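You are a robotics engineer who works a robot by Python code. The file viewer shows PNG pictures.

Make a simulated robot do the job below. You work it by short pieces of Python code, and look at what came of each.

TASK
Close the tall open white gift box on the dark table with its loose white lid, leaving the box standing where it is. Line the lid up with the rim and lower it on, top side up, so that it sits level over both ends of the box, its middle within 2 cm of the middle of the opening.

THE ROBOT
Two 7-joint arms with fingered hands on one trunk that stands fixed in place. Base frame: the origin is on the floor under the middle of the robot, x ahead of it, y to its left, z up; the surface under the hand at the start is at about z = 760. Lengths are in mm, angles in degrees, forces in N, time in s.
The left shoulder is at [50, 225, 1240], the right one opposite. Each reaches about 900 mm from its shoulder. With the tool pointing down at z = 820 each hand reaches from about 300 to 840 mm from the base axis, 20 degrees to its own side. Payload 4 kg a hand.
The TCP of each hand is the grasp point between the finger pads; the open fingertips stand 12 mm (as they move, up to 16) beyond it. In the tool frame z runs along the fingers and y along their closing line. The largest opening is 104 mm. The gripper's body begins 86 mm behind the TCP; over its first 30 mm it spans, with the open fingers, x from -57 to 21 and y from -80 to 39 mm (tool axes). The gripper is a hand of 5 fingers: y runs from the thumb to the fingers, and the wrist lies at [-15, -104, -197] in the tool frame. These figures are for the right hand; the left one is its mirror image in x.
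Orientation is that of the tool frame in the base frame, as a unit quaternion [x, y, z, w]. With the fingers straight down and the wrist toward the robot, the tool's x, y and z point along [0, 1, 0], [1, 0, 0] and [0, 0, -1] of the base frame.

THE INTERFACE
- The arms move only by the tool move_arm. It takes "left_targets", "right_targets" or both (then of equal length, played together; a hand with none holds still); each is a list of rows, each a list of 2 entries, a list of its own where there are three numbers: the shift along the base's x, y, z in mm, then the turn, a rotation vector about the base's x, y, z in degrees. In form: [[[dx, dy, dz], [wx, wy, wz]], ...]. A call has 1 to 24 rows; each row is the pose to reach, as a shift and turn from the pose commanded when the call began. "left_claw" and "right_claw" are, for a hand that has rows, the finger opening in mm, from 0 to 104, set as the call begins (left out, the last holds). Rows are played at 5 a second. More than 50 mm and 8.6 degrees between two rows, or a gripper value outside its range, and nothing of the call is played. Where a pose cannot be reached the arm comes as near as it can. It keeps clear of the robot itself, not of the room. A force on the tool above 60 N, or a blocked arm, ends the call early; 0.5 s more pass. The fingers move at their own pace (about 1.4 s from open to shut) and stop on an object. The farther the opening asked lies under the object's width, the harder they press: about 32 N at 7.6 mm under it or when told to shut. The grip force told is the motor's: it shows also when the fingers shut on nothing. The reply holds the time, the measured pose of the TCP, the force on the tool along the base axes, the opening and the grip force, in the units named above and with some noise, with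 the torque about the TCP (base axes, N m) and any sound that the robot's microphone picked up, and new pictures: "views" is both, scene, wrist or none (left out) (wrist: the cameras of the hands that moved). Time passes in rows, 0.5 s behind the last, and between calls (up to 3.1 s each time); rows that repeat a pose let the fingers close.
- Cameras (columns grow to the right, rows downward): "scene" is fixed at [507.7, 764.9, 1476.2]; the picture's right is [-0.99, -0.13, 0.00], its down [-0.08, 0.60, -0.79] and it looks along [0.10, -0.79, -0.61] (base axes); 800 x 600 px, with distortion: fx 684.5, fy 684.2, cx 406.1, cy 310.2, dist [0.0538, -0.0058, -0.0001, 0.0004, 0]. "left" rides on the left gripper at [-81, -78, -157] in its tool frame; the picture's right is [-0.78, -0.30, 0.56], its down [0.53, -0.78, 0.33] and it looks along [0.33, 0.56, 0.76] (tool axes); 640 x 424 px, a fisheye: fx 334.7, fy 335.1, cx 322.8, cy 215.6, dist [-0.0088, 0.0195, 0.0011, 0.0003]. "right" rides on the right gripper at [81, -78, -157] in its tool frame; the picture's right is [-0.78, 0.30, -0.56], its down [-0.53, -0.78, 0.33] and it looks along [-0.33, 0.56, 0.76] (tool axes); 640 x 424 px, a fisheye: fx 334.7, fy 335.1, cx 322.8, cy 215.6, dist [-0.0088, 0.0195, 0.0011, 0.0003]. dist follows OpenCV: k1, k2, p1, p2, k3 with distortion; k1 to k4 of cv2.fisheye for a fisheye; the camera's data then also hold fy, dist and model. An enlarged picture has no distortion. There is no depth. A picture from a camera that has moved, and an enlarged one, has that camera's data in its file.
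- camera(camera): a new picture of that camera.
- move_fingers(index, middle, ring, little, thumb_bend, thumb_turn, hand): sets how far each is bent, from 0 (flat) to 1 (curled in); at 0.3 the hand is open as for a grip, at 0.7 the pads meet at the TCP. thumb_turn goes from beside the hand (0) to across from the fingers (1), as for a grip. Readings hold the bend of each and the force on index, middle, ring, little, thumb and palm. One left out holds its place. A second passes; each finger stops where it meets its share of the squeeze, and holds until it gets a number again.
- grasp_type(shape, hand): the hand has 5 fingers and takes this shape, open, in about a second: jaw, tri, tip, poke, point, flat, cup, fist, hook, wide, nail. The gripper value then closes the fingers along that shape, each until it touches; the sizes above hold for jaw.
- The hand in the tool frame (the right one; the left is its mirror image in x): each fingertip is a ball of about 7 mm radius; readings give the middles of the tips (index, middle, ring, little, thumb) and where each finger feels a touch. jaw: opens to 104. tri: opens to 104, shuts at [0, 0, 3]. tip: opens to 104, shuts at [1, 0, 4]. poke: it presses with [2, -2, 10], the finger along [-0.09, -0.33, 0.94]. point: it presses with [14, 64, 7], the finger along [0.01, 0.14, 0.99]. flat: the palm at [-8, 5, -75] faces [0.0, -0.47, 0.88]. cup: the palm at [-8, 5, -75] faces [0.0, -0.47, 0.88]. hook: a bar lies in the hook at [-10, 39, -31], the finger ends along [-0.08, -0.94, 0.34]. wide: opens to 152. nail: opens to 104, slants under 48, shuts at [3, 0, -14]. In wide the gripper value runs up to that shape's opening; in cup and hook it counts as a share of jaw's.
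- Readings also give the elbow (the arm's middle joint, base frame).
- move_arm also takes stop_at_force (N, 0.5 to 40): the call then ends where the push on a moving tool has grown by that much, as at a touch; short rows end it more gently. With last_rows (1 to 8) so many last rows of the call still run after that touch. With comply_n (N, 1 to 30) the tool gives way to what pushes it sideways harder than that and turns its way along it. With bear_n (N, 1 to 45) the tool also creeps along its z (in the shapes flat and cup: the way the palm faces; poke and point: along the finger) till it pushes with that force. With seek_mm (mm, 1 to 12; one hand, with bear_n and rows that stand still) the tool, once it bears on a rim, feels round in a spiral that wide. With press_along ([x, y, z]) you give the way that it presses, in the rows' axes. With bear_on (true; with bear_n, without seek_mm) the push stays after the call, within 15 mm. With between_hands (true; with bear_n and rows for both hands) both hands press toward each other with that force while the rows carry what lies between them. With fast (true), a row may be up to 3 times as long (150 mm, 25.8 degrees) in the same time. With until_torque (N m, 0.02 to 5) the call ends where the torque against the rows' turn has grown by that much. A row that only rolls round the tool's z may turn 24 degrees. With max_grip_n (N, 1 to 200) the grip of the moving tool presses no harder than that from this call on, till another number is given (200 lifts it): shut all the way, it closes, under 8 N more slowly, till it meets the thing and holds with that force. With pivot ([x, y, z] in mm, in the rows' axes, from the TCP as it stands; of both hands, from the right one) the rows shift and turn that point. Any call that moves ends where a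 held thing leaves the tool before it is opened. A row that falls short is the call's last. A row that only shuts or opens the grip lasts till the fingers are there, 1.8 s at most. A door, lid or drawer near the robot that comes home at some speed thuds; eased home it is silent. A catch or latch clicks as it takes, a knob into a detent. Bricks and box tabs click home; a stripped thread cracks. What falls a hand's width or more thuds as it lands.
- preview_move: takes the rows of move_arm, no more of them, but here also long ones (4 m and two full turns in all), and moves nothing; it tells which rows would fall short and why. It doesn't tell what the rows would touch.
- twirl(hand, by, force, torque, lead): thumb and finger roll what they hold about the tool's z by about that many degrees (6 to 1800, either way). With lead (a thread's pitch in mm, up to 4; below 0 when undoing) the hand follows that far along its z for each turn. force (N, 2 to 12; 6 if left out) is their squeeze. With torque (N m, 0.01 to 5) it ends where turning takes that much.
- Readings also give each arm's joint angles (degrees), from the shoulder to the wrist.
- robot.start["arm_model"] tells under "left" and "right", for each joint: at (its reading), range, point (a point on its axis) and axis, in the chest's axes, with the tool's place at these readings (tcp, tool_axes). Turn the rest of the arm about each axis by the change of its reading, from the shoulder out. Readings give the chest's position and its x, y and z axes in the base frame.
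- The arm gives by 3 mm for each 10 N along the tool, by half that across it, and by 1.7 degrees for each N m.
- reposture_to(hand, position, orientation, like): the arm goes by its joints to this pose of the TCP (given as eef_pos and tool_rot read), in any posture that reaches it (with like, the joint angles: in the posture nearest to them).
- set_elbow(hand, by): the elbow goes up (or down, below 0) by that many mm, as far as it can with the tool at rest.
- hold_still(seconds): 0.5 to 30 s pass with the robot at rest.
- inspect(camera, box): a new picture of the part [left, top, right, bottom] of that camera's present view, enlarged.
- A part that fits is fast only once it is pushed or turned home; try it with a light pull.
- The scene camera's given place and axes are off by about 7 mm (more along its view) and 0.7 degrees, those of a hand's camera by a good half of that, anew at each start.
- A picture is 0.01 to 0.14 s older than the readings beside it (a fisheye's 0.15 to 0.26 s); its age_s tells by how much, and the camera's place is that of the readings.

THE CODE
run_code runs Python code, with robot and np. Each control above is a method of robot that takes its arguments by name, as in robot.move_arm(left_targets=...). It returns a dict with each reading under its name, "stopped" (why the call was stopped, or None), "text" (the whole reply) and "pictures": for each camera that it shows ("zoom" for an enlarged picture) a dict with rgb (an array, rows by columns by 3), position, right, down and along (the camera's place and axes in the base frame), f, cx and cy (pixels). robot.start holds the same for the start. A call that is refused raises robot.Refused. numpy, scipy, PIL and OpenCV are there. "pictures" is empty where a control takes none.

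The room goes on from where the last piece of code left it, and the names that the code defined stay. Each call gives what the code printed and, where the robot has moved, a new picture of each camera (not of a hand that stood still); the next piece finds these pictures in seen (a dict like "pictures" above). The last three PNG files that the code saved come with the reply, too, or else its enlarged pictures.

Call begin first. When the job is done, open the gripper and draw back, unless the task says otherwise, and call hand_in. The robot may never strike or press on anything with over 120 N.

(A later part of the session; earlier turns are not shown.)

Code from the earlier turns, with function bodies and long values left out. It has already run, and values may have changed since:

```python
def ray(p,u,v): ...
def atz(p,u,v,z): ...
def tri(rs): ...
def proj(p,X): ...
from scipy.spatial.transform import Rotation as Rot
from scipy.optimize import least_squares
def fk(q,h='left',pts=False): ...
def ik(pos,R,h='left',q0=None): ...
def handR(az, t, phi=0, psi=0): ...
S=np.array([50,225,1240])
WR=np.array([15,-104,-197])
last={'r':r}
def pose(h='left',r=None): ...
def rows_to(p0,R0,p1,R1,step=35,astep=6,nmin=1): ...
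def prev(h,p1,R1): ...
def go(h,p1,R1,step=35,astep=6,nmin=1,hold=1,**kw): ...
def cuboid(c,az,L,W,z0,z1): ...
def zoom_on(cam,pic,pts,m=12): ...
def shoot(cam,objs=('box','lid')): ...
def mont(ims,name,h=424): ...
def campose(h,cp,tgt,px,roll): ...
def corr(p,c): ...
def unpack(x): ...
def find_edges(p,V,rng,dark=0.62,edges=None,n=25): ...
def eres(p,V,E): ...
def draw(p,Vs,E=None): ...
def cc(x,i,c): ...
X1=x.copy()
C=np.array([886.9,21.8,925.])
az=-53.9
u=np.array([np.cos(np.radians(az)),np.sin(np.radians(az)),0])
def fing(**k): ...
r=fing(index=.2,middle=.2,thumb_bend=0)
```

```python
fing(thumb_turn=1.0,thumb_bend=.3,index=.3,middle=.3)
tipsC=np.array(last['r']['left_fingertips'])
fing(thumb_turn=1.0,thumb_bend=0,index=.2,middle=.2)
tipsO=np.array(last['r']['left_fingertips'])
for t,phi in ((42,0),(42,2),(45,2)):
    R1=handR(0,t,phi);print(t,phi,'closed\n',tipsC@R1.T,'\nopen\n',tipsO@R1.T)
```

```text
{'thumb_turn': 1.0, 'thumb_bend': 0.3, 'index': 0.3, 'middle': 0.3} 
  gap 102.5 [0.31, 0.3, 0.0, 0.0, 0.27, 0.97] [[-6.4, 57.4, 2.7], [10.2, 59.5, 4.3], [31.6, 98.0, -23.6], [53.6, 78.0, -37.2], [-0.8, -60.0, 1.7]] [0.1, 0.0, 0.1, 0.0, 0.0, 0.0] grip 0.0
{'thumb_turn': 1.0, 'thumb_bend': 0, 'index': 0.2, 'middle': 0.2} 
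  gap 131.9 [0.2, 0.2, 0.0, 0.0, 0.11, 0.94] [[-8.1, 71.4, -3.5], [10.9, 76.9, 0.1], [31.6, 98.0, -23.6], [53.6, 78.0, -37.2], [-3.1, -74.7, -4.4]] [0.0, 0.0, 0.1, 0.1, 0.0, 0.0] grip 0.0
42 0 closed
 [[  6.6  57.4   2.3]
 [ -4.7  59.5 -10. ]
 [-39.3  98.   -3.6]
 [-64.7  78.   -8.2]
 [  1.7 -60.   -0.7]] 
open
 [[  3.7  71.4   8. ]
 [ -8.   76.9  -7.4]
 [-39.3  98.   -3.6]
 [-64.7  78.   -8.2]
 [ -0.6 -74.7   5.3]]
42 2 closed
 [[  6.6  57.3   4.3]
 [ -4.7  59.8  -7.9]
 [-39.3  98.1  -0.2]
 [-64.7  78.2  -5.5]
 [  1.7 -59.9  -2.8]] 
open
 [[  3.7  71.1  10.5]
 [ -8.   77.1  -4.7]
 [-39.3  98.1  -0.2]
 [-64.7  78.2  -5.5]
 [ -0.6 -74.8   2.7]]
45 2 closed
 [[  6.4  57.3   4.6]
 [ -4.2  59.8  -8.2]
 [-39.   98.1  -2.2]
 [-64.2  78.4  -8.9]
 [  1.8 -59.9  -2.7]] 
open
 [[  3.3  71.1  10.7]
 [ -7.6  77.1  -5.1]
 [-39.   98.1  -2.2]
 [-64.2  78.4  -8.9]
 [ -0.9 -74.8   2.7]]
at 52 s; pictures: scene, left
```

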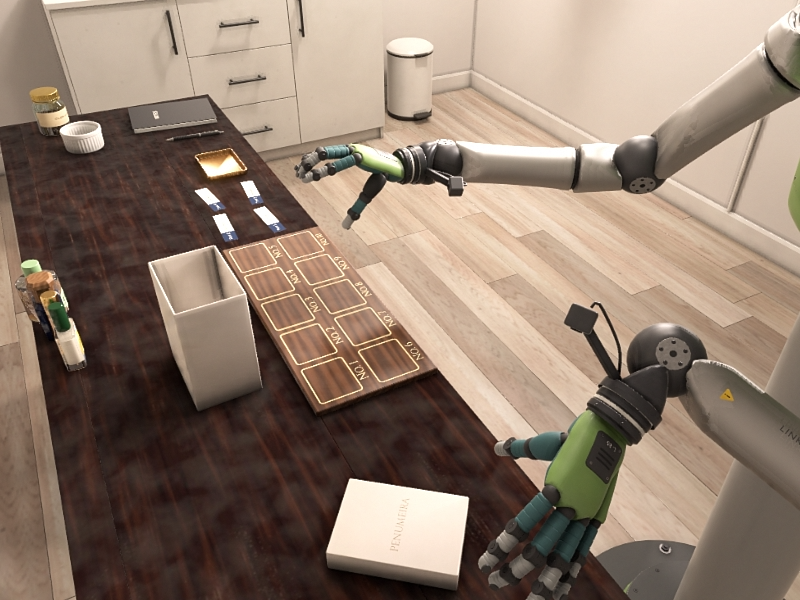

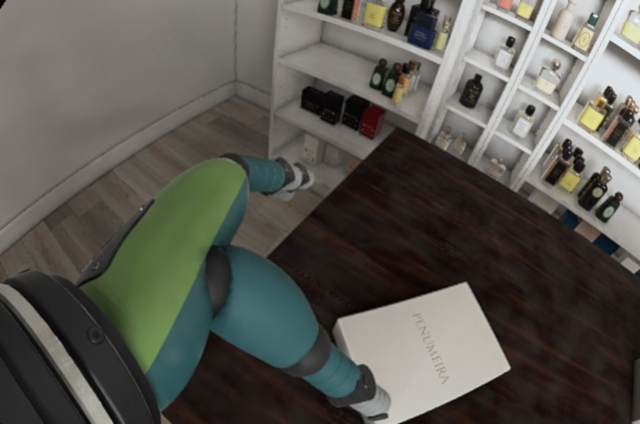

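```python
ul=np.array([np.cos(np.radians(-4.1)),np.sin(np.radians(-4.1)),0]);wl=np.cross([0,0,1],ul)
LC=np.array([571.3,280.4,0]);Rg=handR(-4.1,42,1.5)
pg=LC-50*ul
LID=cuboid(LC,-4.1,149.8,105.8,761.7,789.8);BOX=cuboid(C,-53.9,140.1,96.2,761.7,936.5)
go('left',pg+[0,0,850],Rg,step=20)
go('left',pg+[0,0,815],Rg,step=10)
r=last['r'];p,R=pose('left');T=p+np.array(r['left_fingertips'])@R.T
print(np.c_[(T-LC)@ul,(T-LC)@wl,T[:,2]],r['left_joint angles'],r['left_elbow'])
zs=robot.inspect(camera='scene',box=[300,380,600,600])
```

```text
left at [521.8 284.3 851.2] err [0.4 0.3 1.2] rot err [-0.1 -0.  -0.2] F [0.7, 0.1, 0.4] stop None
left at [522.7 283.9 813.8] err [ 1.3 -0.1 -1.2] rot err [-0.2 -0.  -0.3] F [-0.6, -0.2, 0.1] stop None
[[ -45.3   72.9  824.3]
 [ -56.3   77.1  808.2]
 [ -87.5   98.3  812.4]
 [-113.    78.5  807.3]
 [ -49.9  -76.5  818.3]] [3.2, 22.6, -26.8, 107.2, -30.9, -83.9, 129.6] [84.0, 351.5, 913.7]
at 55 s; pictures: scene, left, 104_zoom.png
```

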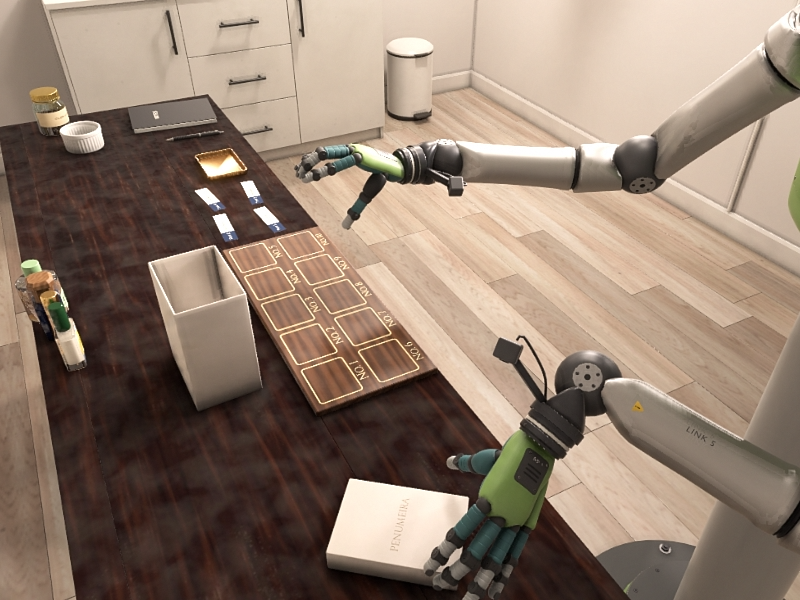

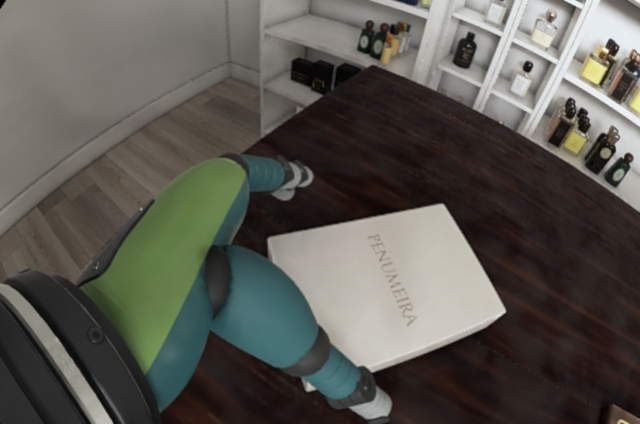

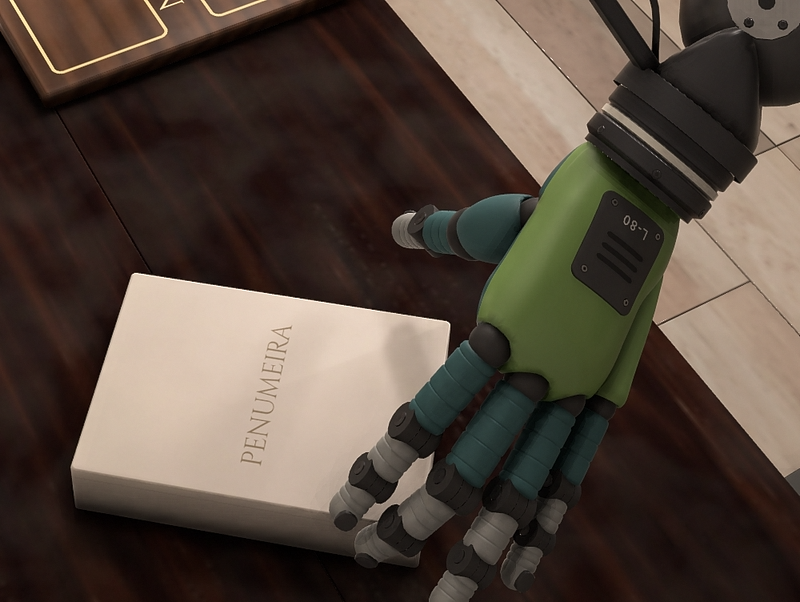

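```python
def tips(r=None,c=LC,uu=ul,ww=wl):
    r=r or last['r'];p,R=pose('left',r);T=p+np.array(r['left_fingertips'])@R.T
    return np.c_[(T-c)@uu,(T-c)@ww,T[:,2]]
def rel(d,rv=(0,0,0),n=1,hold=1,h='left',**kw):
    d=np.array(d,float);rv=np.array(rv,float)
    rows=[[(d*(i+1)/n).tolist(),(rv*(i+1)/n).tolist()] for i in range(n)];rows+=[rows[-1]]*hold
    r=robot.move_arm(**{h+'_targets':rows},**kw);last['r']=r
    print('at',r[h+'_eef_pos'],'F',r[h+'_ft_force'],r.get(h+'_mean force'),'T',r[h+'_ft_torque'],'ff',r[h+'_finger forces'],'stop',r['stopped'])
    return r
r=rel([0,0,-26],n=6,stop_at_force=3)
if not r['stopped']:
    r=rel([0,0,-18],n=18,stop_at_force=2.5)
print(tips());print(r['text'])
```

```text
at [522.3, 283.7, 787.3] F [1.0, -0.1, 0.2] None T [-0.05, 0.0, 0.0] ff [0.0, 0.0, 0.0, 0.1, 0.0, 0.1] stop None
at [521.7, 283.7, 773.6] F [0.3, -0.2, 2.4] None T [0.16, -0.01, -0.02] ff [0.0, 2.0, 0.0, 0.1, 0.0, 0.0] stop stopped in row 19 (left hand): the force on the tool changed by as much as was asked; the commanded pose now lies on the row's line, as far along as the tool got
[[ -46.5   72.5  784.7]
 [ -57.5   76.9  768.6]
 [ -88.7   97.9  772.9]
 [-114.2   78.1  767.6]
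 [ -51.9  -76.8  778.4]]
time: 60.4
left_eef_pos: [521.7, 283.7, 773.6]
left_tool_rot: [0.04, 0.932, 0.001, 0.36]
left_ft_force: [0.3, -0.2, 2.4]
left_ft_torque: [0.16, -0.01, -0.02]
left_finger_gap: 134.2
left_gripper_force: 0.5
left_shape: fingers
left_bend: [0.2, 0.2, 0.0, 0.0, 0.05, 0.94]
left_finger forces: [0.0, 2.0, 0.0, 0.1, 0.0, 0.0]
left_fingertips: [[-8.2, 73.1, -4.5], [10.9, 76.9, 0.1], [31.6, 98.0, -23.6], [53.6, 78.0, -37.2], [-3.3, -76.4, -6.6]]
left_touch: [-, [16.7, 81.2, 6.0], -, -, -]
left_joint angles: [2.3, 21.7, -28.1, 100.8, -33.4, -78.9, 134.3]
left_elbow: [83.0, 349.8, 910.7]
right_eef_pos: [748.8, -203.3, 942.0]
right_tool_rot: [0.424, 0.766, 0.431, 0.22]
right_ft_force: [-0.3, 0.5, 0.4]
right_ft_torque: [-0.02, 0.0, -0.01]
right_finger_gap: 103.6
right_gripper_force: 0.1
right_shape: jaw
right_bend: [0.3, 0.3, 0.3, 0.3, 0.3, 0.97]
right_finger forces: [0.0, 0.1, 0.0, 0.0, 0.0, 0.0]
right_fingertips: [[6.4, 57.7, 2.6], [-10.8, 58.4, 3.9], [-28.0, 59.1, 0.0], [-43.1, 56.7, -19.6], [0.1, -59.4, 1.2]]
right_joint angles: [31.6, 19.4, -12.3, 62.3, 119.5, -31.5, -93.2]
right_elbow: [239.6, -338.8, 967.2]
left joints allow a turn about the tool's z of: [200.0, -110.0]
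chest position: [0.4, 0.5, 1239.9]
chest axes: [[1.0, 0.0, 0.0], [0.0, 1.0, 0.0], [0.0, 0.0, 1.0]]
stopped in row 19 (left hand): the force on the tool changed by as much as was asked; the commanded pose now lies on the row's line, as far along as the tool got
at 60 s; pictures: scene, left
```

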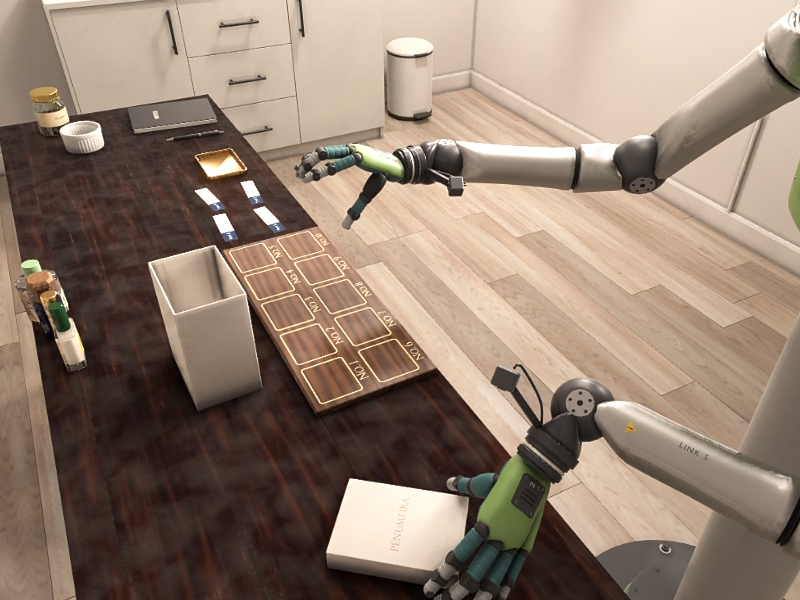

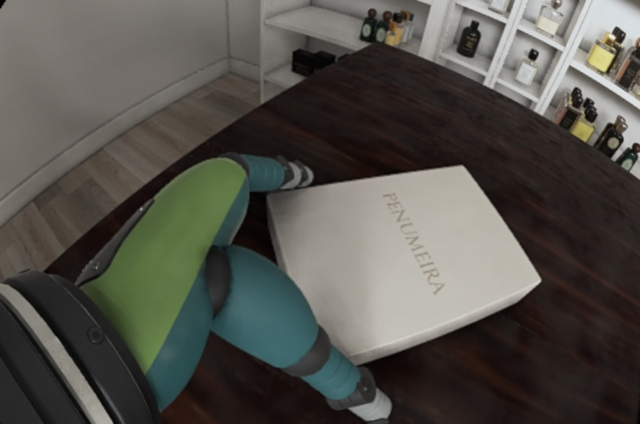

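```python
r=rel([0,0,4.5],n=2,hold=3,max_grip_n=14)
fing(index=.26,middle=.26,thumb_bend=.2,thumb_turn=1.0)
print(tips(),last['r']['left_ft_force'])
zs=robot.inspect(camera='scene',box=[380,440,560,600])
```

```text
at [521.3, 283.6, 774.6] F [0.7, 0.1, -0.1] [0.06, -0.01, 0.14] T [0.01, 0.01, -0.01] ff [0.0, 0.1, 0.1, 0.0, 0.0, 0.1] stop None
{'index': 0.26, 'middle': 0.26, 'thumb_bend': 0.2, 'thumb_turn': 1.0} 
  gap 114.1 [0.27, 0.26, 0.0, 0.0, 0.21, 0.93] [[-7.8, 62.3, 0.8], [11.2, 65.3, 3.6], [31.6, 98.0, -23.6], [54.1, 76.2, -37.5], [-10.5, -67.7, -1.6]] [4.0, 0.1, 0.0, 0.0, 1.4, 0.0] grip 2.8
[[ -43.8   61.4  782.9]
 [ -56.    64.9  768.2]
 [ -89.2   97.5  775.6]
 [-115.3   75.9  770.2]
 [ -43.8  -68.6  782.8]] [0.5, 1.1, 3.0]
at 63 s; pictures: scene, left, 111_zoom.png
```

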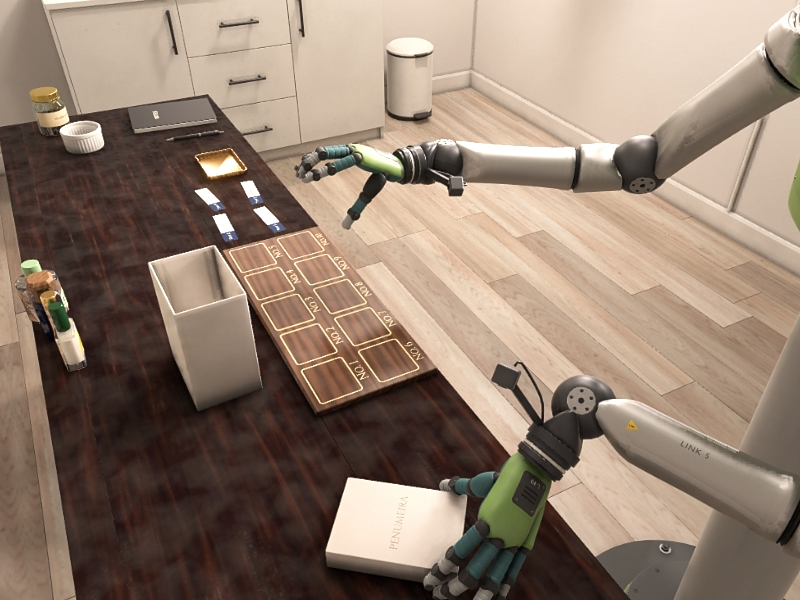

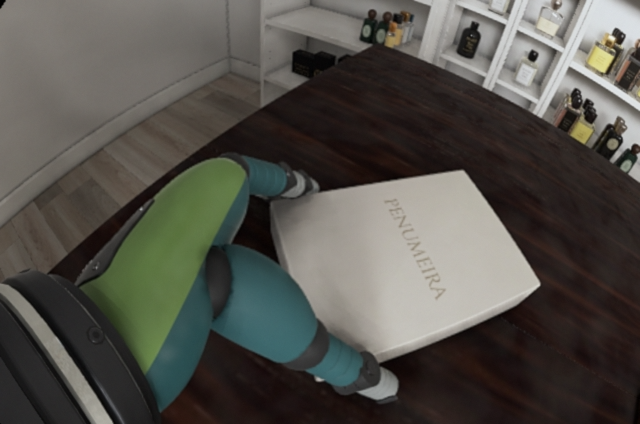

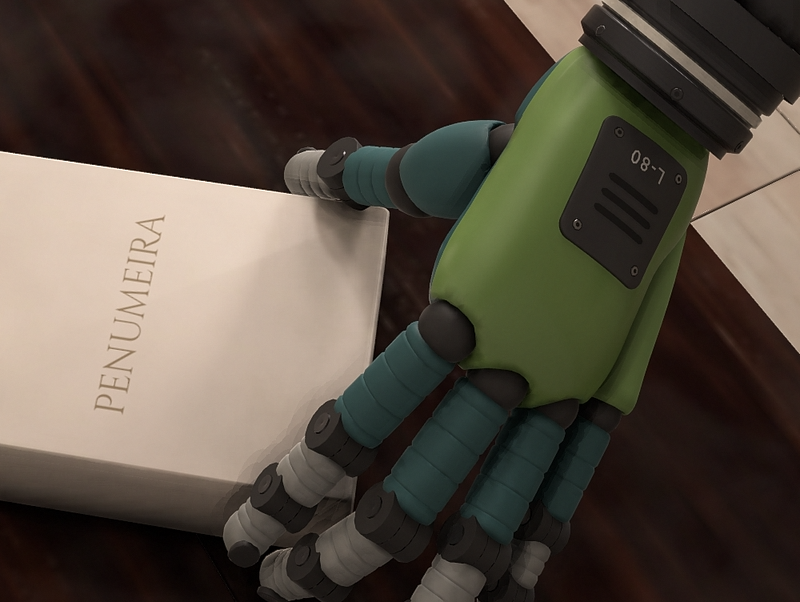

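```python
def touches(r=None,c=LC,uu=ul,ww=wl):
    r=r or last['r'];p,R=pose('left',r)
    for n,t in zip(['index','middle','ring','little','thumb'],r.get('left_touch') or []):
        if t is not None and not isinstance(t,str):
            T=p+R@np.array(t,float);print(n,'tool',t,'lid frame',np.array([(T-c)@uu,(T-c)@ww,T[2]]))
print(last['r'].get('left_touch'));touches()
r=robot.hold_still(seconds=1);last['r']=r;print(r['left_mean force'],r['left_ft_torque'],r['left_finger forces'],r['left_eef_pos']);touches();print(tips())
zl=robot.inspect(camera='left',box=[240,140,360,240])
zl=robot.inspect(camera='left',box=[290,310,420,424])
zr=robot.inspect(camera='scene',box=[410,520,500,600])
```

```text
[[-4.9, 50.0, -11.4], None, None, None, [-6.9, -54.8, -13.5]]
index tool [-4.9, 50.0, -11.4] lid frame [-54.1  49.  789.7]
thumb tool [-6.9, -54.8, -13.5] lid frame [-54.4 -55.9 789.6]
[0.03, 1.26, 3.56] [0.13, -0.03, 0.02] [3.9, 0.0, 0.1, 0.1, 1.3, 0.1] [521.2, 283.4, 776.5]
index tool [-4.8, 50.4, -10.3] lid frame [-53.4  49.5 788.8]
thumb tool [-6.8, -56.3, -13.1] lid frame [-54.1 -57.3 789.1]
[[ -43.    61.2  781.3]
 [ -55.9   65.   768.2]
 [ -89.1   97.6  775.6]
 [-115.3   77.   770.5]
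 [ -43.7  -68.5  782.8]]
at 64 s; pictures: scene, 114_zoom.png, 115_zoom.png, 116_zoom.png
```

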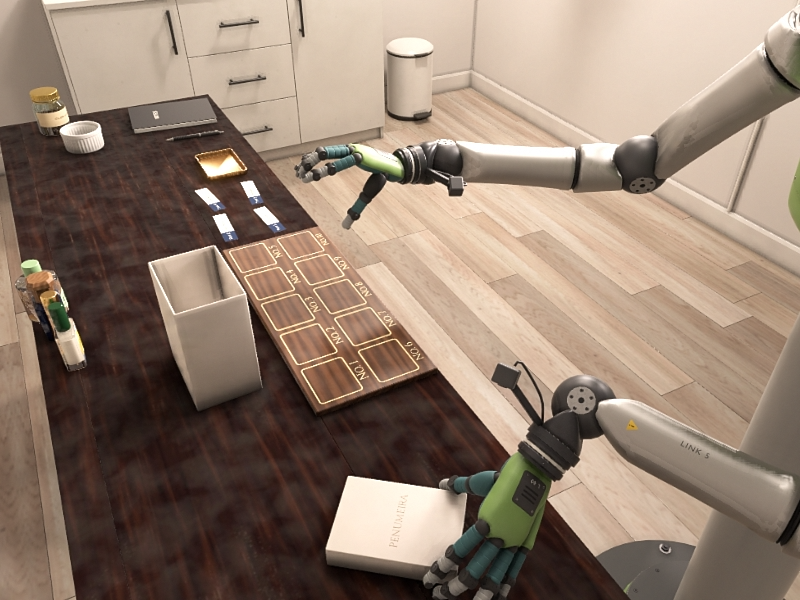

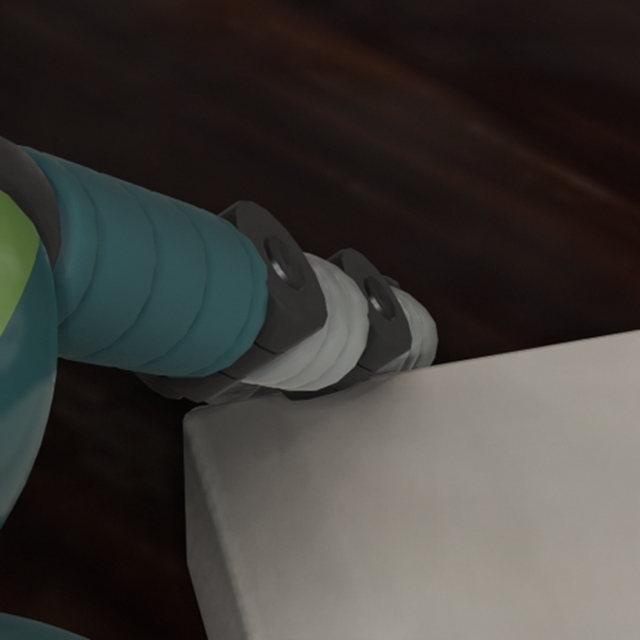

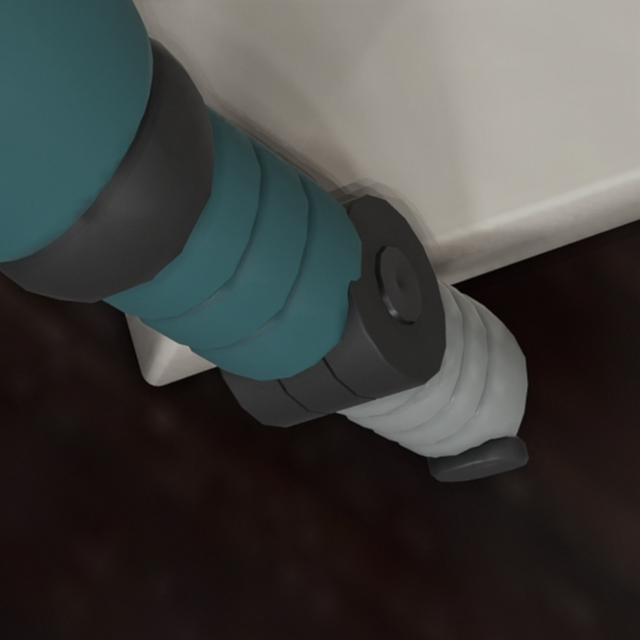

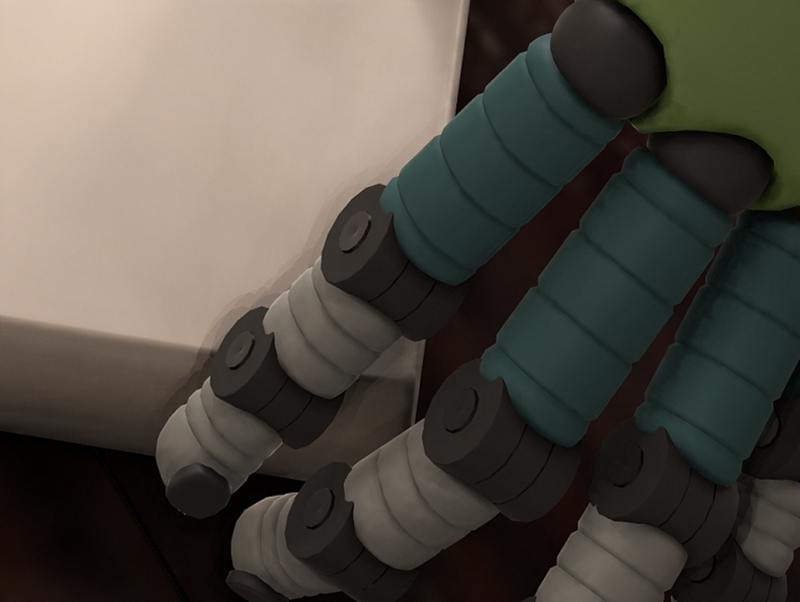

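```python
fing(index=.2,middle=.2,thumb_bend=0,thumb_turn=1.0)
r=rel([0,0,8],n=2,hold=2)
CAL={k:v.copy() for k,v in unpack(X1)[1].items()}
LD=(149.8,105.8,28.1)
def lidV(x6):
    V=cuboid((0,0),0,LD[0],LD[1],-LD[2],0)
    return V@(Rot.from_euler('ZYX',x6[3:6],degrees=True).as_matrix()).T+x6[:3]
def fit_lid(pics,x6,free=(0,1,2,3,4,5),rngs=(6,4,2,1.5),dark=0.62,prior=None):
    x6=np.array(x6,float);free=list(free)
    for rmm in rngs:
        V=lidV(x6);EE=[find_edges(p,V,max(3,rmm*p['f']/np.linalg.norm(V.mean(0)-p['position'])),dark=dark) for p in pics]
        def f(y):
            z=x6.copy();z[free]=y;V=lidV(z)
            rs=[eres(p,V,E)/.3 for p,E in zip(pics,EE)]
            if prior is not None: rs.append((z-prior[0])/prior[1])
            return np.concatenate(rs)
        s=least_squares(f,x6[free],loss='cauchy',f_scale=1.);x6[free]=s.x
    print('lid',np.round(x6,1).tolist(),'n',[len(E) for E in EE],'med',round(np.median(abs(s.fun))*.3,2),'sd',np.round(np.sqrt(np.diag(np.linalg.pinv(s.jac.T@s.jac))),2).tolist())
    return x6,EE
def zoomc(cam,V,m=12):
    pic=robot.camera(camera=cam)['pictures'][cam];return corr(zoom_on(cam,pic,V,m),CAL[cam])
x6=np.r_[573,278,789.8,-4.1,0,0]
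pl=zoomc('left',lidV(x6));ps=zoomc('scene',lidV(x6))
xl,E1=fit_lid([pl],x6,free=(0,1,3));xs,E2=fit_lid([ps],x6,free=(0,1,3))
mont([draw(pl,[lidV(xl)],E1[0]),draw(ps,[lidV(xs)],E2[0])],'m.png',600)
print(tips())
```

```text
{'index': 0.2, 'middle': 0.2, 'thumb_bend': 0, 'thumb_turn': 1.0} 
  gap 135.7 [0.2, 0.2, 0.0, 0.0, 0.04, 1.0] [[-7.9, 72.1, -3.9], [11.3, 75.8, 0.6], [31.6, 98.0, -23.6], [54.5, 77.8, -39.0], [1.6, -77.8, -8.4]] [0.0, 0.0, 0.1, 0.0, 0.0, 0.1] grip 0.0
at [519.3, 283.6, 783.9] F [-0.2, -0.4, -0.2] [0.18, -0.08, -0.1] T [0.0, -0.01, 0.02] ff [0.0, 0.1, 0.0, 0.1, 0.0, 0.0] stop None
lid [571.7, 277.0, 789.8, -3.7, 0.0, 0.0] n [75] med 0.12 sd [0.09, 0.06, 0.11]
lid [573.8, 276.7, 789.8, -3.9, 0.0, 0.0] n [67] med 0.02 sd [0.05, 0.07, 0.07]
[[ -48.7   73.2  794.4]
 [ -59.9   75.5  777.7]
 [ -91.1   97.6  782.7]
 [-118.5   77.6  778.4]
 [ -58.7  -78.7  786.4]]
at 66 s; pictures: scene, left, m.png
```

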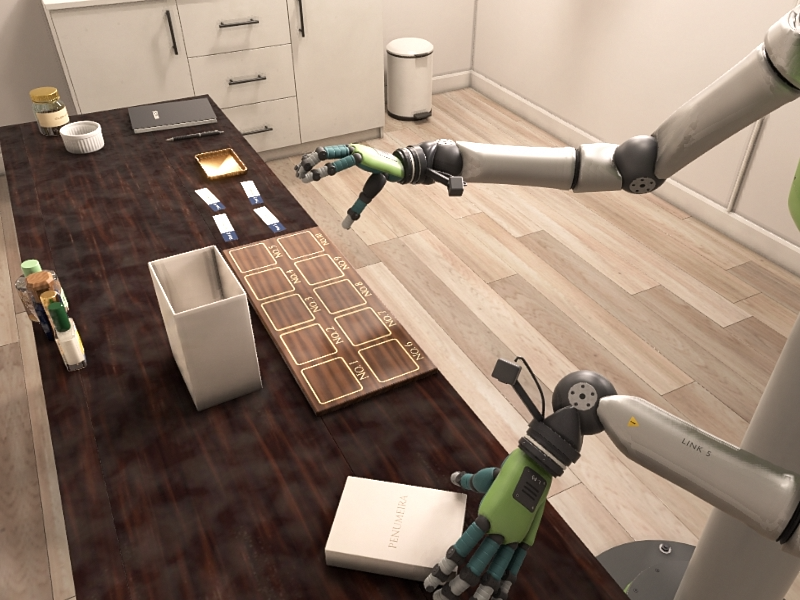

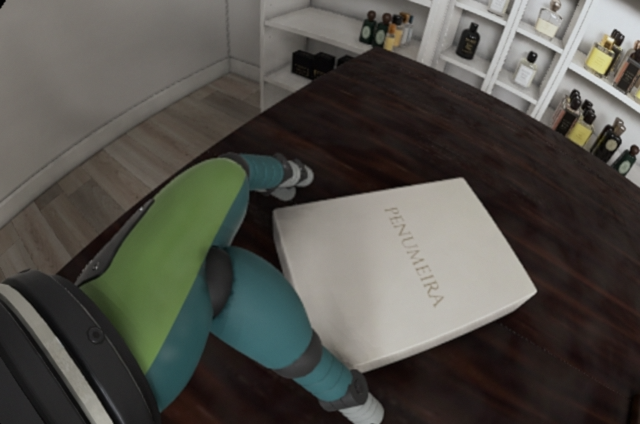

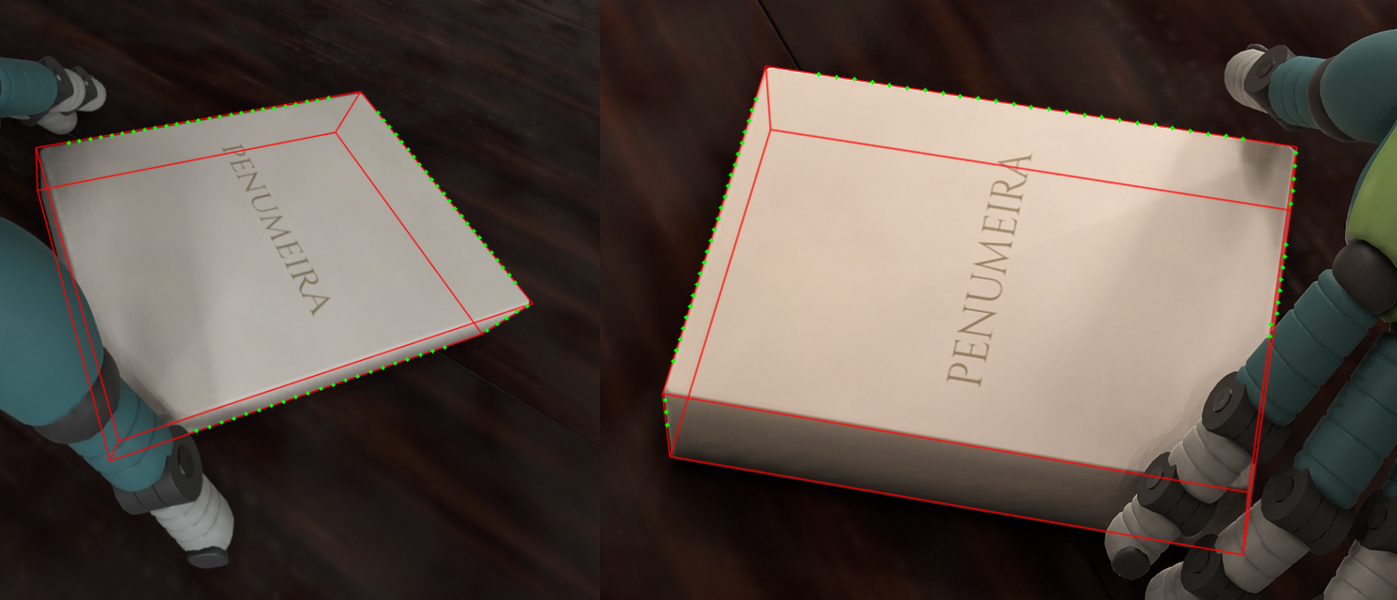

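```python
LC=np.array([573,277,0.]);ul=np.array([np.cos(np.radians(-3.8)),np.sin(np.radians(-3.8)),0]);wl=np.cross([0,0,1],ul)
def rep():
    r=last['r'];print(tips(r,LC,ul,wl)[[0,1,4]].round(1).tolist(),'F',r['left_ft_force'],'T',r['left_ft_torque'],'tcp',r['left_eef_pos']);touches(r,LC,ul,wl)
r=rel([5.5,-3.5,-1.5],n=2,hold=2,max_grip_n=20)
fing(index=.25,middle=.25,thumb_bend=.18,thumb_turn=1.0);rep()
fing(index=.28,middle=.28,thumb_bend=.26,thumb_turn=1.0);rep()
```

```text
at [525.9, 280.1, 782.4] F [0.6, 0.1, -0.6] [-0.21, -0.25, -0.34] T [0.02, 0.0, -0.02] ff [0.0, 0.0, 0.0, 0.1, 0.0, 0.0] stop None
{'index': 0.25, 'middle': 0.25, 'thumb_bend': 0.18, 'thumb_turn': 1.0} 
  gap 117.7 [0.26, 0.25, 0.0, 0.0, 0.15, 1.0] [[-6.8, 64.7, 0.9], [11.5, 68.1, 1.7], [31.6, 98.0, -23.6], [52.7, 75.8, -36.9], [-0.2, -69.3, -1.7]] [0.2, 0.0, 0.0, 0.1, 0.1, 0.1] grip 0.3
[[-41.0, 64.8, 787.9], [-54.1, 68.6, 775.2], [-48.8, -69.0, 782.2]] F [-0.1, -0.2, -0.4] T [0.02, -0.01, -0.03] tcp [525.9, 280.4, 782.5]
{'index': 0.28, 'middle': 0.28, 'thumb_bend': 0.26, 'thumb_turn': 1.0} 
  gap 106.8 [0.29, 0.28, 0.0, 0.0, 0.11, 1.0] [[-7.8, 61.4, -0.3], [11.3, 63.6, 3.3], [31.6, 98.0, -23.6], [52.7, 75.8, -36.9], [-0.4, -59.5, 1.0]] [3.4, 0.1, 0.0, 0.0, 4.0, 0.0] grip 4.1
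[[-41.1, 61.2, 789.7], [-52.8, 63.8, 774.3], [-46.8, -59.5, 781.1]] F [-0.7, 0.2, 1.5] T [-0.01, 0.06, 0.06] tcp [525.9, 280.1, 782.9]
index tool [-5.9, 53.3, -2.4] lid frame [-44.   53.1 789.8]
thumb tool [1.2, -51.2, -12.0] lid frame [-56.6 -51.3 789.9]
at 69 s; pictures: scene, left
```

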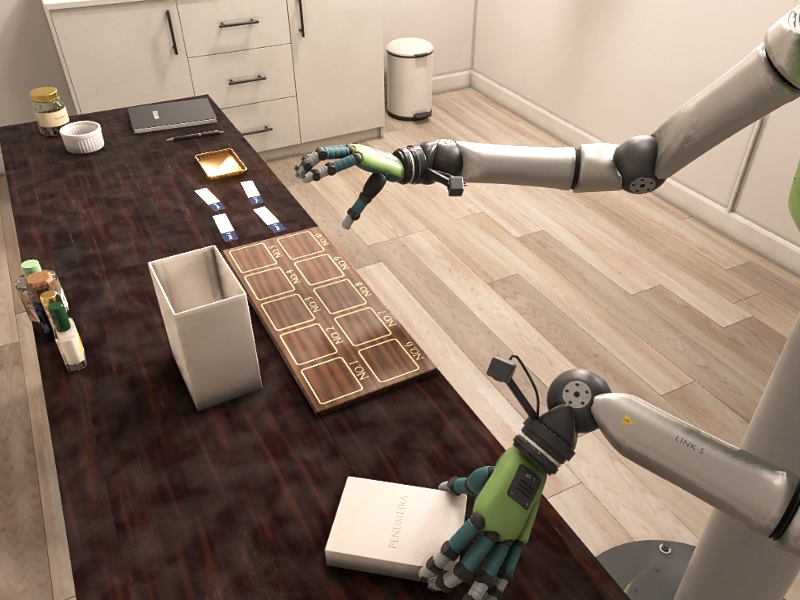

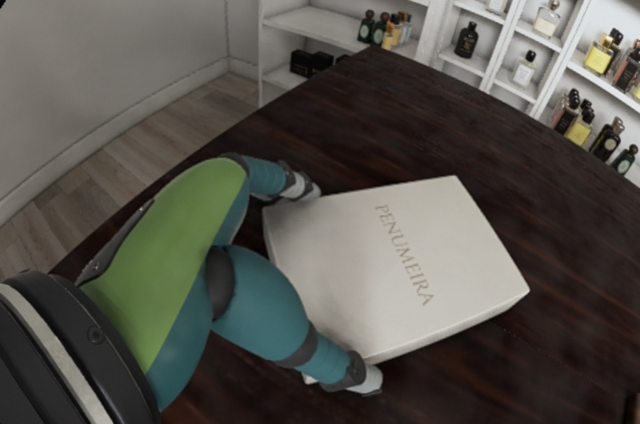

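```python
fing(index=.24,middle=.25,thumb_bend=.18,thumb_turn=1.0)
r=rel([0,0,-3],n=2,hold=2,max_grip_n=20)
fing(index=.28,middle=.30,thumb_bend=.26,thumb_turn=1.0);rep()
fing(index=.34,middle=.36,thumb_bend=.36,thumb_turn=1.0);rep()
```

```text
{'index': 0.24, 'middle': 0.25, 'thumb_bend': 0.18, 'thumb_turn': 1.0} 
  gap 121.8 [0.24, 0.25, 0.0, 0.0, 0.24, 0.97] [[-6.7, 67.3, -0.6], [11.3, 68.6, 2.0], [31.6, 98.0, -23.6], [52.7, 75.8, -36.9], [0.5, -69.9, -3.3]] [0.0, 0.0, 0.0, 0.1, 0.0, 0.0] grip 0.1
at [526.4, 280.3, 780.9] F [0.2, 0.5, 0.0] [-0.17, -0.56, -0.15] T [0.04, 0.01, 0.01] ff [0.2, 0.1, 0.0, 0.0, 0.0, 0.0] stop None
{'index': 0.28, 'middle': 0.3, 'thumb_bend': 0.26, 'thumb_turn': 1.0} 
  gap 109.1 [0.27, 0.3, 0.0, 0.0, 0.13, 0.99] [[-7.4, 61.8, 1.2], [11.5, 59.8, 3.8], [31.6, 98.0, -23.6], [52.7, 75.8, -36.9], [-1.8, -61.9, 0.6]] [5.1, 1.1, 0.1, 0.1, 7.0, 0.1] grip 6.5
[[-40.5, 61.8, 787.6], [-52.8, 60.3, 773.0], [-46.3, -61.8, 781.2]] F [-0.8, -1.5, 4.2] T [-0.03, 0.02, -0.02] tcp [525.7, 280.3, 782.0]
index tool [-5.8, 53.5, -5.1] lid frame [-46.   53.4 791. ]
middle tool [11.9, 53.8, 4.1] lid frame [-52.9  54.3 772.3]
thumb tool [-0.8, -51.9, -13.0] lid frame [-56.1 -51.9 790.9]
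{'index': 0.34, 'middle': 0.36, 'thumb_bend': 0.36, 'thumb_turn': 1.0} 
  gap 107.9 [0.3, 0.33, 0.0, 0.0, 0.05, 1.0] [[-6.5, 59.0, 2.5], [11.7, 56.3, 3.9], [31.6, 98.0, -23.6], [52.7, 75.8, -36.9], [-2.1, -64.3, -0.6]] [2.7, 3.4, 0.0, 0.1, 5.4, 0.0] grip 5.5
[[-39.3, 58.8, 785.3], [-51.9, 56.5, 772.0], [-45.7, -64.4, 781.7]] F [-0.4, 0.8, 2.4] T [0.08, 0.0, -0.07] tcp [526.8, 280.0, 781.4]
index tool [-5.1, 51.6, -4.6] lid frame [-45.2  51.3 789.5]
middle tool [10.5, 49.7, 4.6] lid frame [-50.6  49.9 772.2]
thumb tool [1.1, -55.5, -14.7] lid frame [-57.4 -55.7 790.2]
at 73 s; pictures: scene
```

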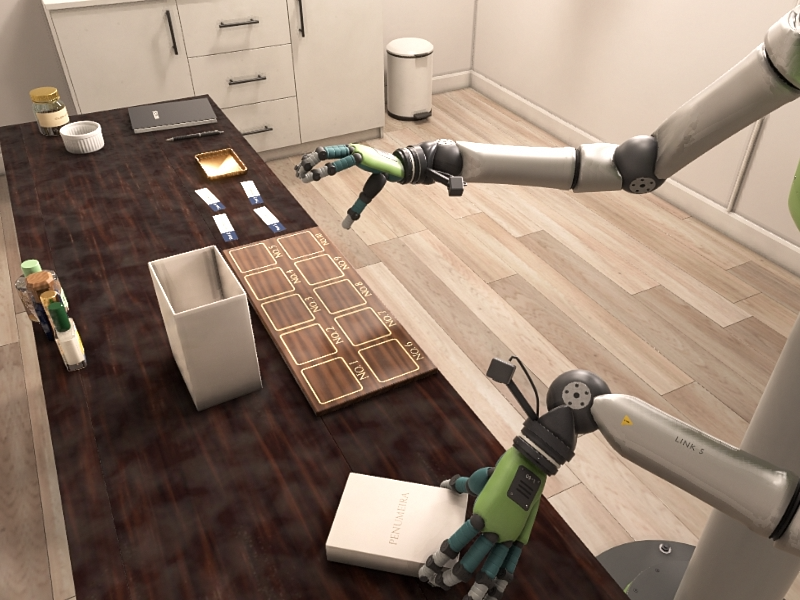

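```python
r=fing(index=.5,middle=.5,thumb_bend=.55,thumb_turn=1.0);rep()
print([l for l in r['text'].split('\n') if not l.startswith(('left_','right_','chest'))])
r=robot.hold_still(seconds=1);last['r']=r;print(r['left_finger forces'],r['left_gripper_force'],r['left_mean force']);rep()
x6=np.r_[573,273,789.8,-7,0,0]
pl=zoomc('left',lidV(x6));ps=zoomc('scene',lidV(x6))
xl,E1=fit_lid([pl],x6,free=(0,1,3));xs,E2=fit_lid([ps],x6,free=(0,1,3))
mont([draw(pl,[lidV(xl)],E1[0]),draw(ps,[lidV(xs)],E2[0])],'m.png',600)
```

```text
{'index': 0.5, 'middle': 0.5, 'thumb_bend': 0.55, 'thumb_turn': 1.0} 
  gap 109.4 [0.35, 0.37, 0.0, 0.0, 0.12, 1.0] [[-7.1, 50.9, 5.2], [10.9, 48.9, 4.9], [31.6, 98.0, -23.6], [52.7, 75.8, -36.9], [0.4, -72.9, -4.1]] [1.6, 3.1, 0.0, 0.0, 7.3, 0.0] grip 5.9
[[-35.3, 50.3, 784.1], [-48.9, 48.6, 772.2], [-48.1, -73.5, 783.5]] F [2.1, -0.5, 5.4] T [-0.34, 0.1, 0.15] tcp [528.6, 279.4, 782.2]
index tool [-6.9, 43.5, -4.0] lid frame [-41.7  42.8 790.7]
middle tool [11.4, 44.1, 5.9] lid frame [-48.6  43.8 771. ]
thumb tool [2.9, -61.4, -15.4] lid frame [-57.4 -62.  790.4]
['time: 74.2']
[3.8, 3.3, 0.1, 0.1, 9.6, 0.0] 8.1 [1.81, -0.66, 5.38]
[[-35.1, 48.1, 784.1], [-47.7, 49.3, 773.3], [-48.5, -72.1, 783.2]] F [2.7, -0.6, 4.9] T [-0.35, 0.09, 0.14] tcp [528.6, 279.4, 782.6]
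index tool [-7.1, 43.9, 0.5] lid frame [-38.6  43.3 787.6]
middle tool [10.4, 44.1, 5.0] lid frame [-48.6  43.7 772.6]
thumb tool [2.7, -62.2, -14.4] lid frame [-56.5 -62.8 790.5]
lid [572.5, 265.0, 789.8, -5.2, 0.0, 0.0] n [72] med 0.08 sd [0.09, 0.05, 0.07]
lid [573.3, 264.4, 789.8, -5.3, 0.0, 0.0] n [62] med 0.02 sd [0.05, 0.08, 0.08]
at 75 s; pictures: scene, m.png
```

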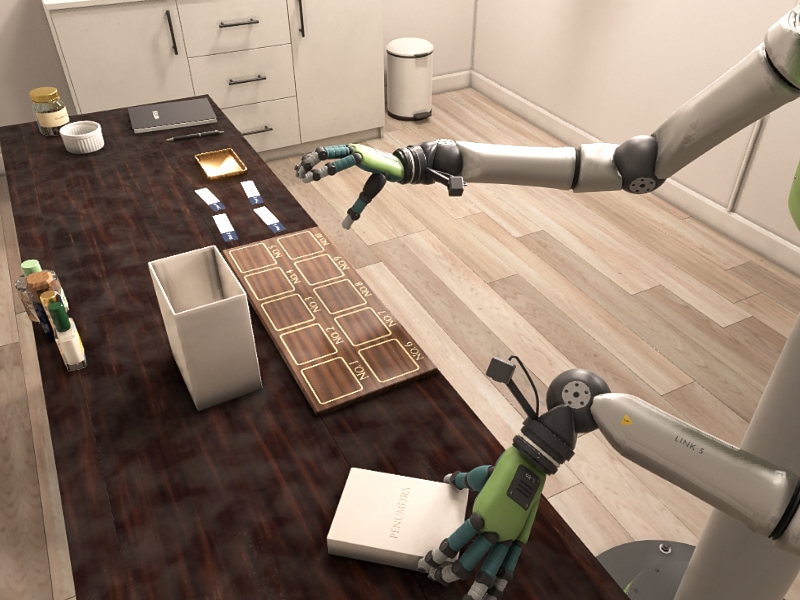

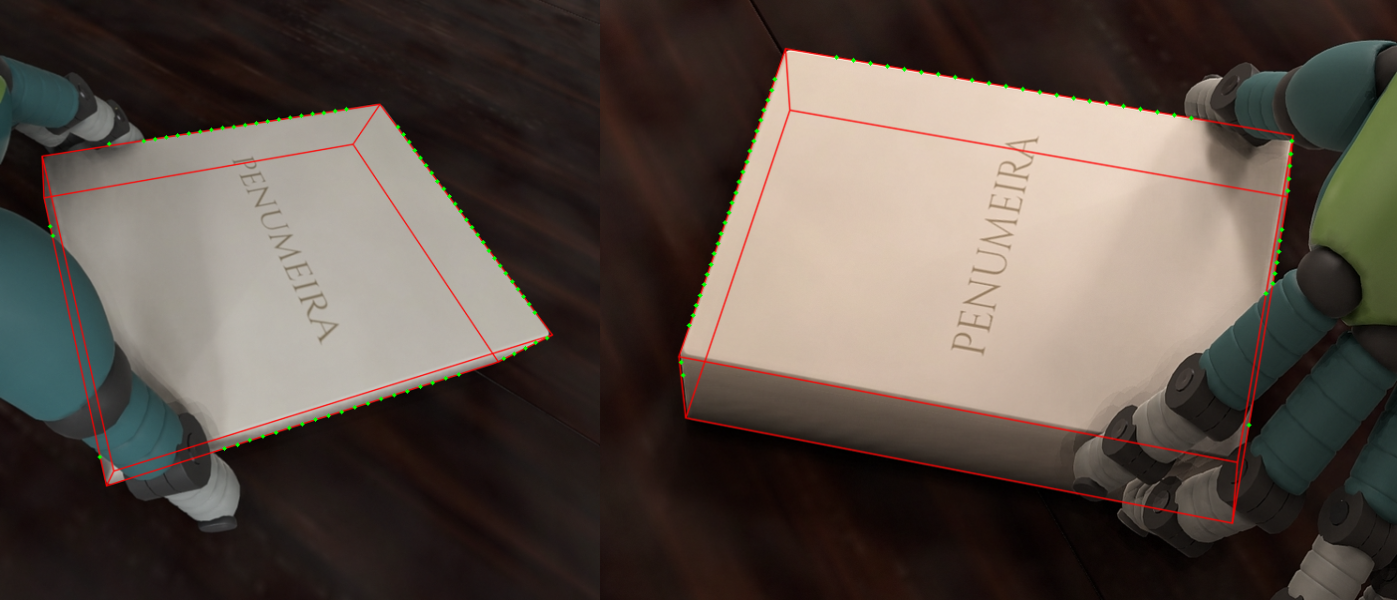

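```python
fing(index=.2,middle=.2,thumb_bend=0,thumb_turn=1.0)
ps=zoomc('scene',lidV(xs));xs,E2=fit_lid([ps],xs,free=(0,1,3))
LC=np.r_[xs[:2]-[.5,0],0];al=xs[3];ul=np.array([np.cos(np.radians(al)),np.sin(np.radians(al)),0]);wl=np.cross([0,0,1],ul)
Rg=handR(al,42,1.5,3)
go('left',LC-47*ul-0.5*wl+[0,0,780.5],Rg,step=5,hold=2,max_grip_n=20);rep()
fing(index=.25,middle=.26,thumb_bend=.2,thumb_turn=1.0);rep()
fing(index=.285,middle=.305,thumb_bend=.27,thumb_turn=1.0);rep()
fing(thumb_bend=.55,thumb_turn=1.0);rep()
r=robot.hold_still(seconds=1);last['r']=r;print(r['left_finger forces'],r['left_gripper_force'],r['left_mean force']);rep()
```

```text
{'index': 0.2, 'middle': 0.2, 'thumb_bend': 0, 'thumb_turn': 1.0} 
  gap 136.1 [0.2, 0.22, 0.0, 0.0, 0.02, 0.95] [[-8.0, 71.8, -3.8], [10.4, 73.9, 1.2], [31.6, 98.0, -23.6], [52.7, 75.8, -36.9], [-1.9, -77.9, -7.0]] [0.0, 0.0, 0.0, 0.0, 0.0, 0.1] grip 0.0
lid [573.3, 264.8, 789.8, -5.1, 0.0, 0.0] n [64] med 0.02 sd [0.05, 0.08, 0.08]
left at [528.  267.9 779.5] err [ 2.1 -0.5 -1. ] rot err [ 0.5 -0.1  0.1] F [-0.5, -0.3, 0.2] stop None
[[-46.2, 71.5, 790.1], [-57.0, 74.8, 774.5], [-43.9, -79.0, 783.3]] F [-0.5, -0.3, 0.2] T [0.01, 0.01, -0.01] tcp [528.0, 267.9, 779.5]
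{'index': 0.25, 'middle': 0.26, 'thumb_bend': 0.2, 'thumb_turn': 1.0} 
  gap 118.6 [0.25, 0.26, 0.0, 0.0, 0.23, 0.98] [[-6.6, 66.2, -0.8], [11.1, 66.2, 3.7], [31.6, 98.0, -23.6], [52.7, 75.8, -36.9], [0.2, -67.6, -2.1]] [0.0, 0.0, 0.1, 0.0, 0.1, 0.1] grip 0.0
[[-43.9, 64.9, 786.7], [-54.0, 64.9, 771.5], [-42.9, -68.8, 778.7]] F [-0.1, -0.2, -0.4] T [0.0, -0.01, 0.03] tcp [528.0, 267.5, 779.5]
{'index': 0.285, 'middle': 0.305, 'thumb_bend': 0.27, 'thumb_turn': 1.0} 
  gap 109.6 [0.29, 0.31, 0.0, 0.0, 0.17, 0.94] [[-6.3, 59.8, 2.1], [11.1, 56.8, 4.1], [31.6, 98.0, -23.6], [52.7, 75.8, -36.9], [-7.8, -63.7, -0.2]] [2.7, 1.4, 0.0, 0.1, 2.7, 0.0] grip 2.7
[[-42.1, 58.9, 784.8], [-53.5, 55.8, 771.5], [-36.1, -64.4, 783.1]] F [1.0, 0.4, 1.7] T [0.11, 0.01, -0.03] tcp [527.8, 267.8, 780.0]
index tool [-5.2, 52.1, -4.3] lid frame [-46.8  50.8 788.5]
middle tool [10.9, 51.2, 4.2] lid frame [-53.   50.2 771.4]
thumb tool [-6.5, -53.7, -12.2] lid frame [-45.6 -55.2 791.5]
{'thumb_bend': 0.55, 'thumb_turn': 1.0} 
  gap 113.2 [0.26, 0.29, 0.0, 0.0, 0.23, 1.0] [[-5.7, 63.7, 1.6], [11.0, 60.7, 3.8], [31.6, 98.0, -23.6], [52.7, 75.8, -36.9], [3.4, -63.6, -0.3]] [1.9, 2.2, 0.1, 0.0, 3.3, 0.0] grip 4.5
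[[-44.2, 64.0, 786.4], [-55.0, 60.9, 773.5], [-45.6, -63.3, 777.2]] F [-0.5, 0.5, 2.2] T [0.15, 0.01, -0.05] tcp [526.8, 269.1, 781.5]
index tool [-5.0, 56.5, -4.6] lid frame [-48.5  56.4 790.2]
middle tool [10.9, 55.5, 3.1] lid frame [-55.1  55.7 773.9]
thumb tool [4.2, -48.3, -17.5] lid frame [-58.4 -49.1 790. ]
[0.9, 0.7, 0.1, 0.1, 0.9, 0.1] 1.0 [0.28, 0.39, 2.19]
[[-40.9, 59.6, 785.0], [-52.2, 57.8, 772.0], [-38.1, -65.8, 780.2]] F [-0.6, -0.8, 0.7] T [0.03, -0.02, 0.03] tcp [528.7, 267.5, 780.2]
index tool [-6.0, 52.6, -4.1] lid frame [-45.2  51.2 789. ]
middle tool [10.9, 52.9, 5.1] lid frame [-51.7  51.7 770.8]
thumb tool [0.3, -52.1, -14.8] lid frame [-51.5 -54.1 789.3]
at 82 s; pictures: scene, left, 143_zoom.png
```

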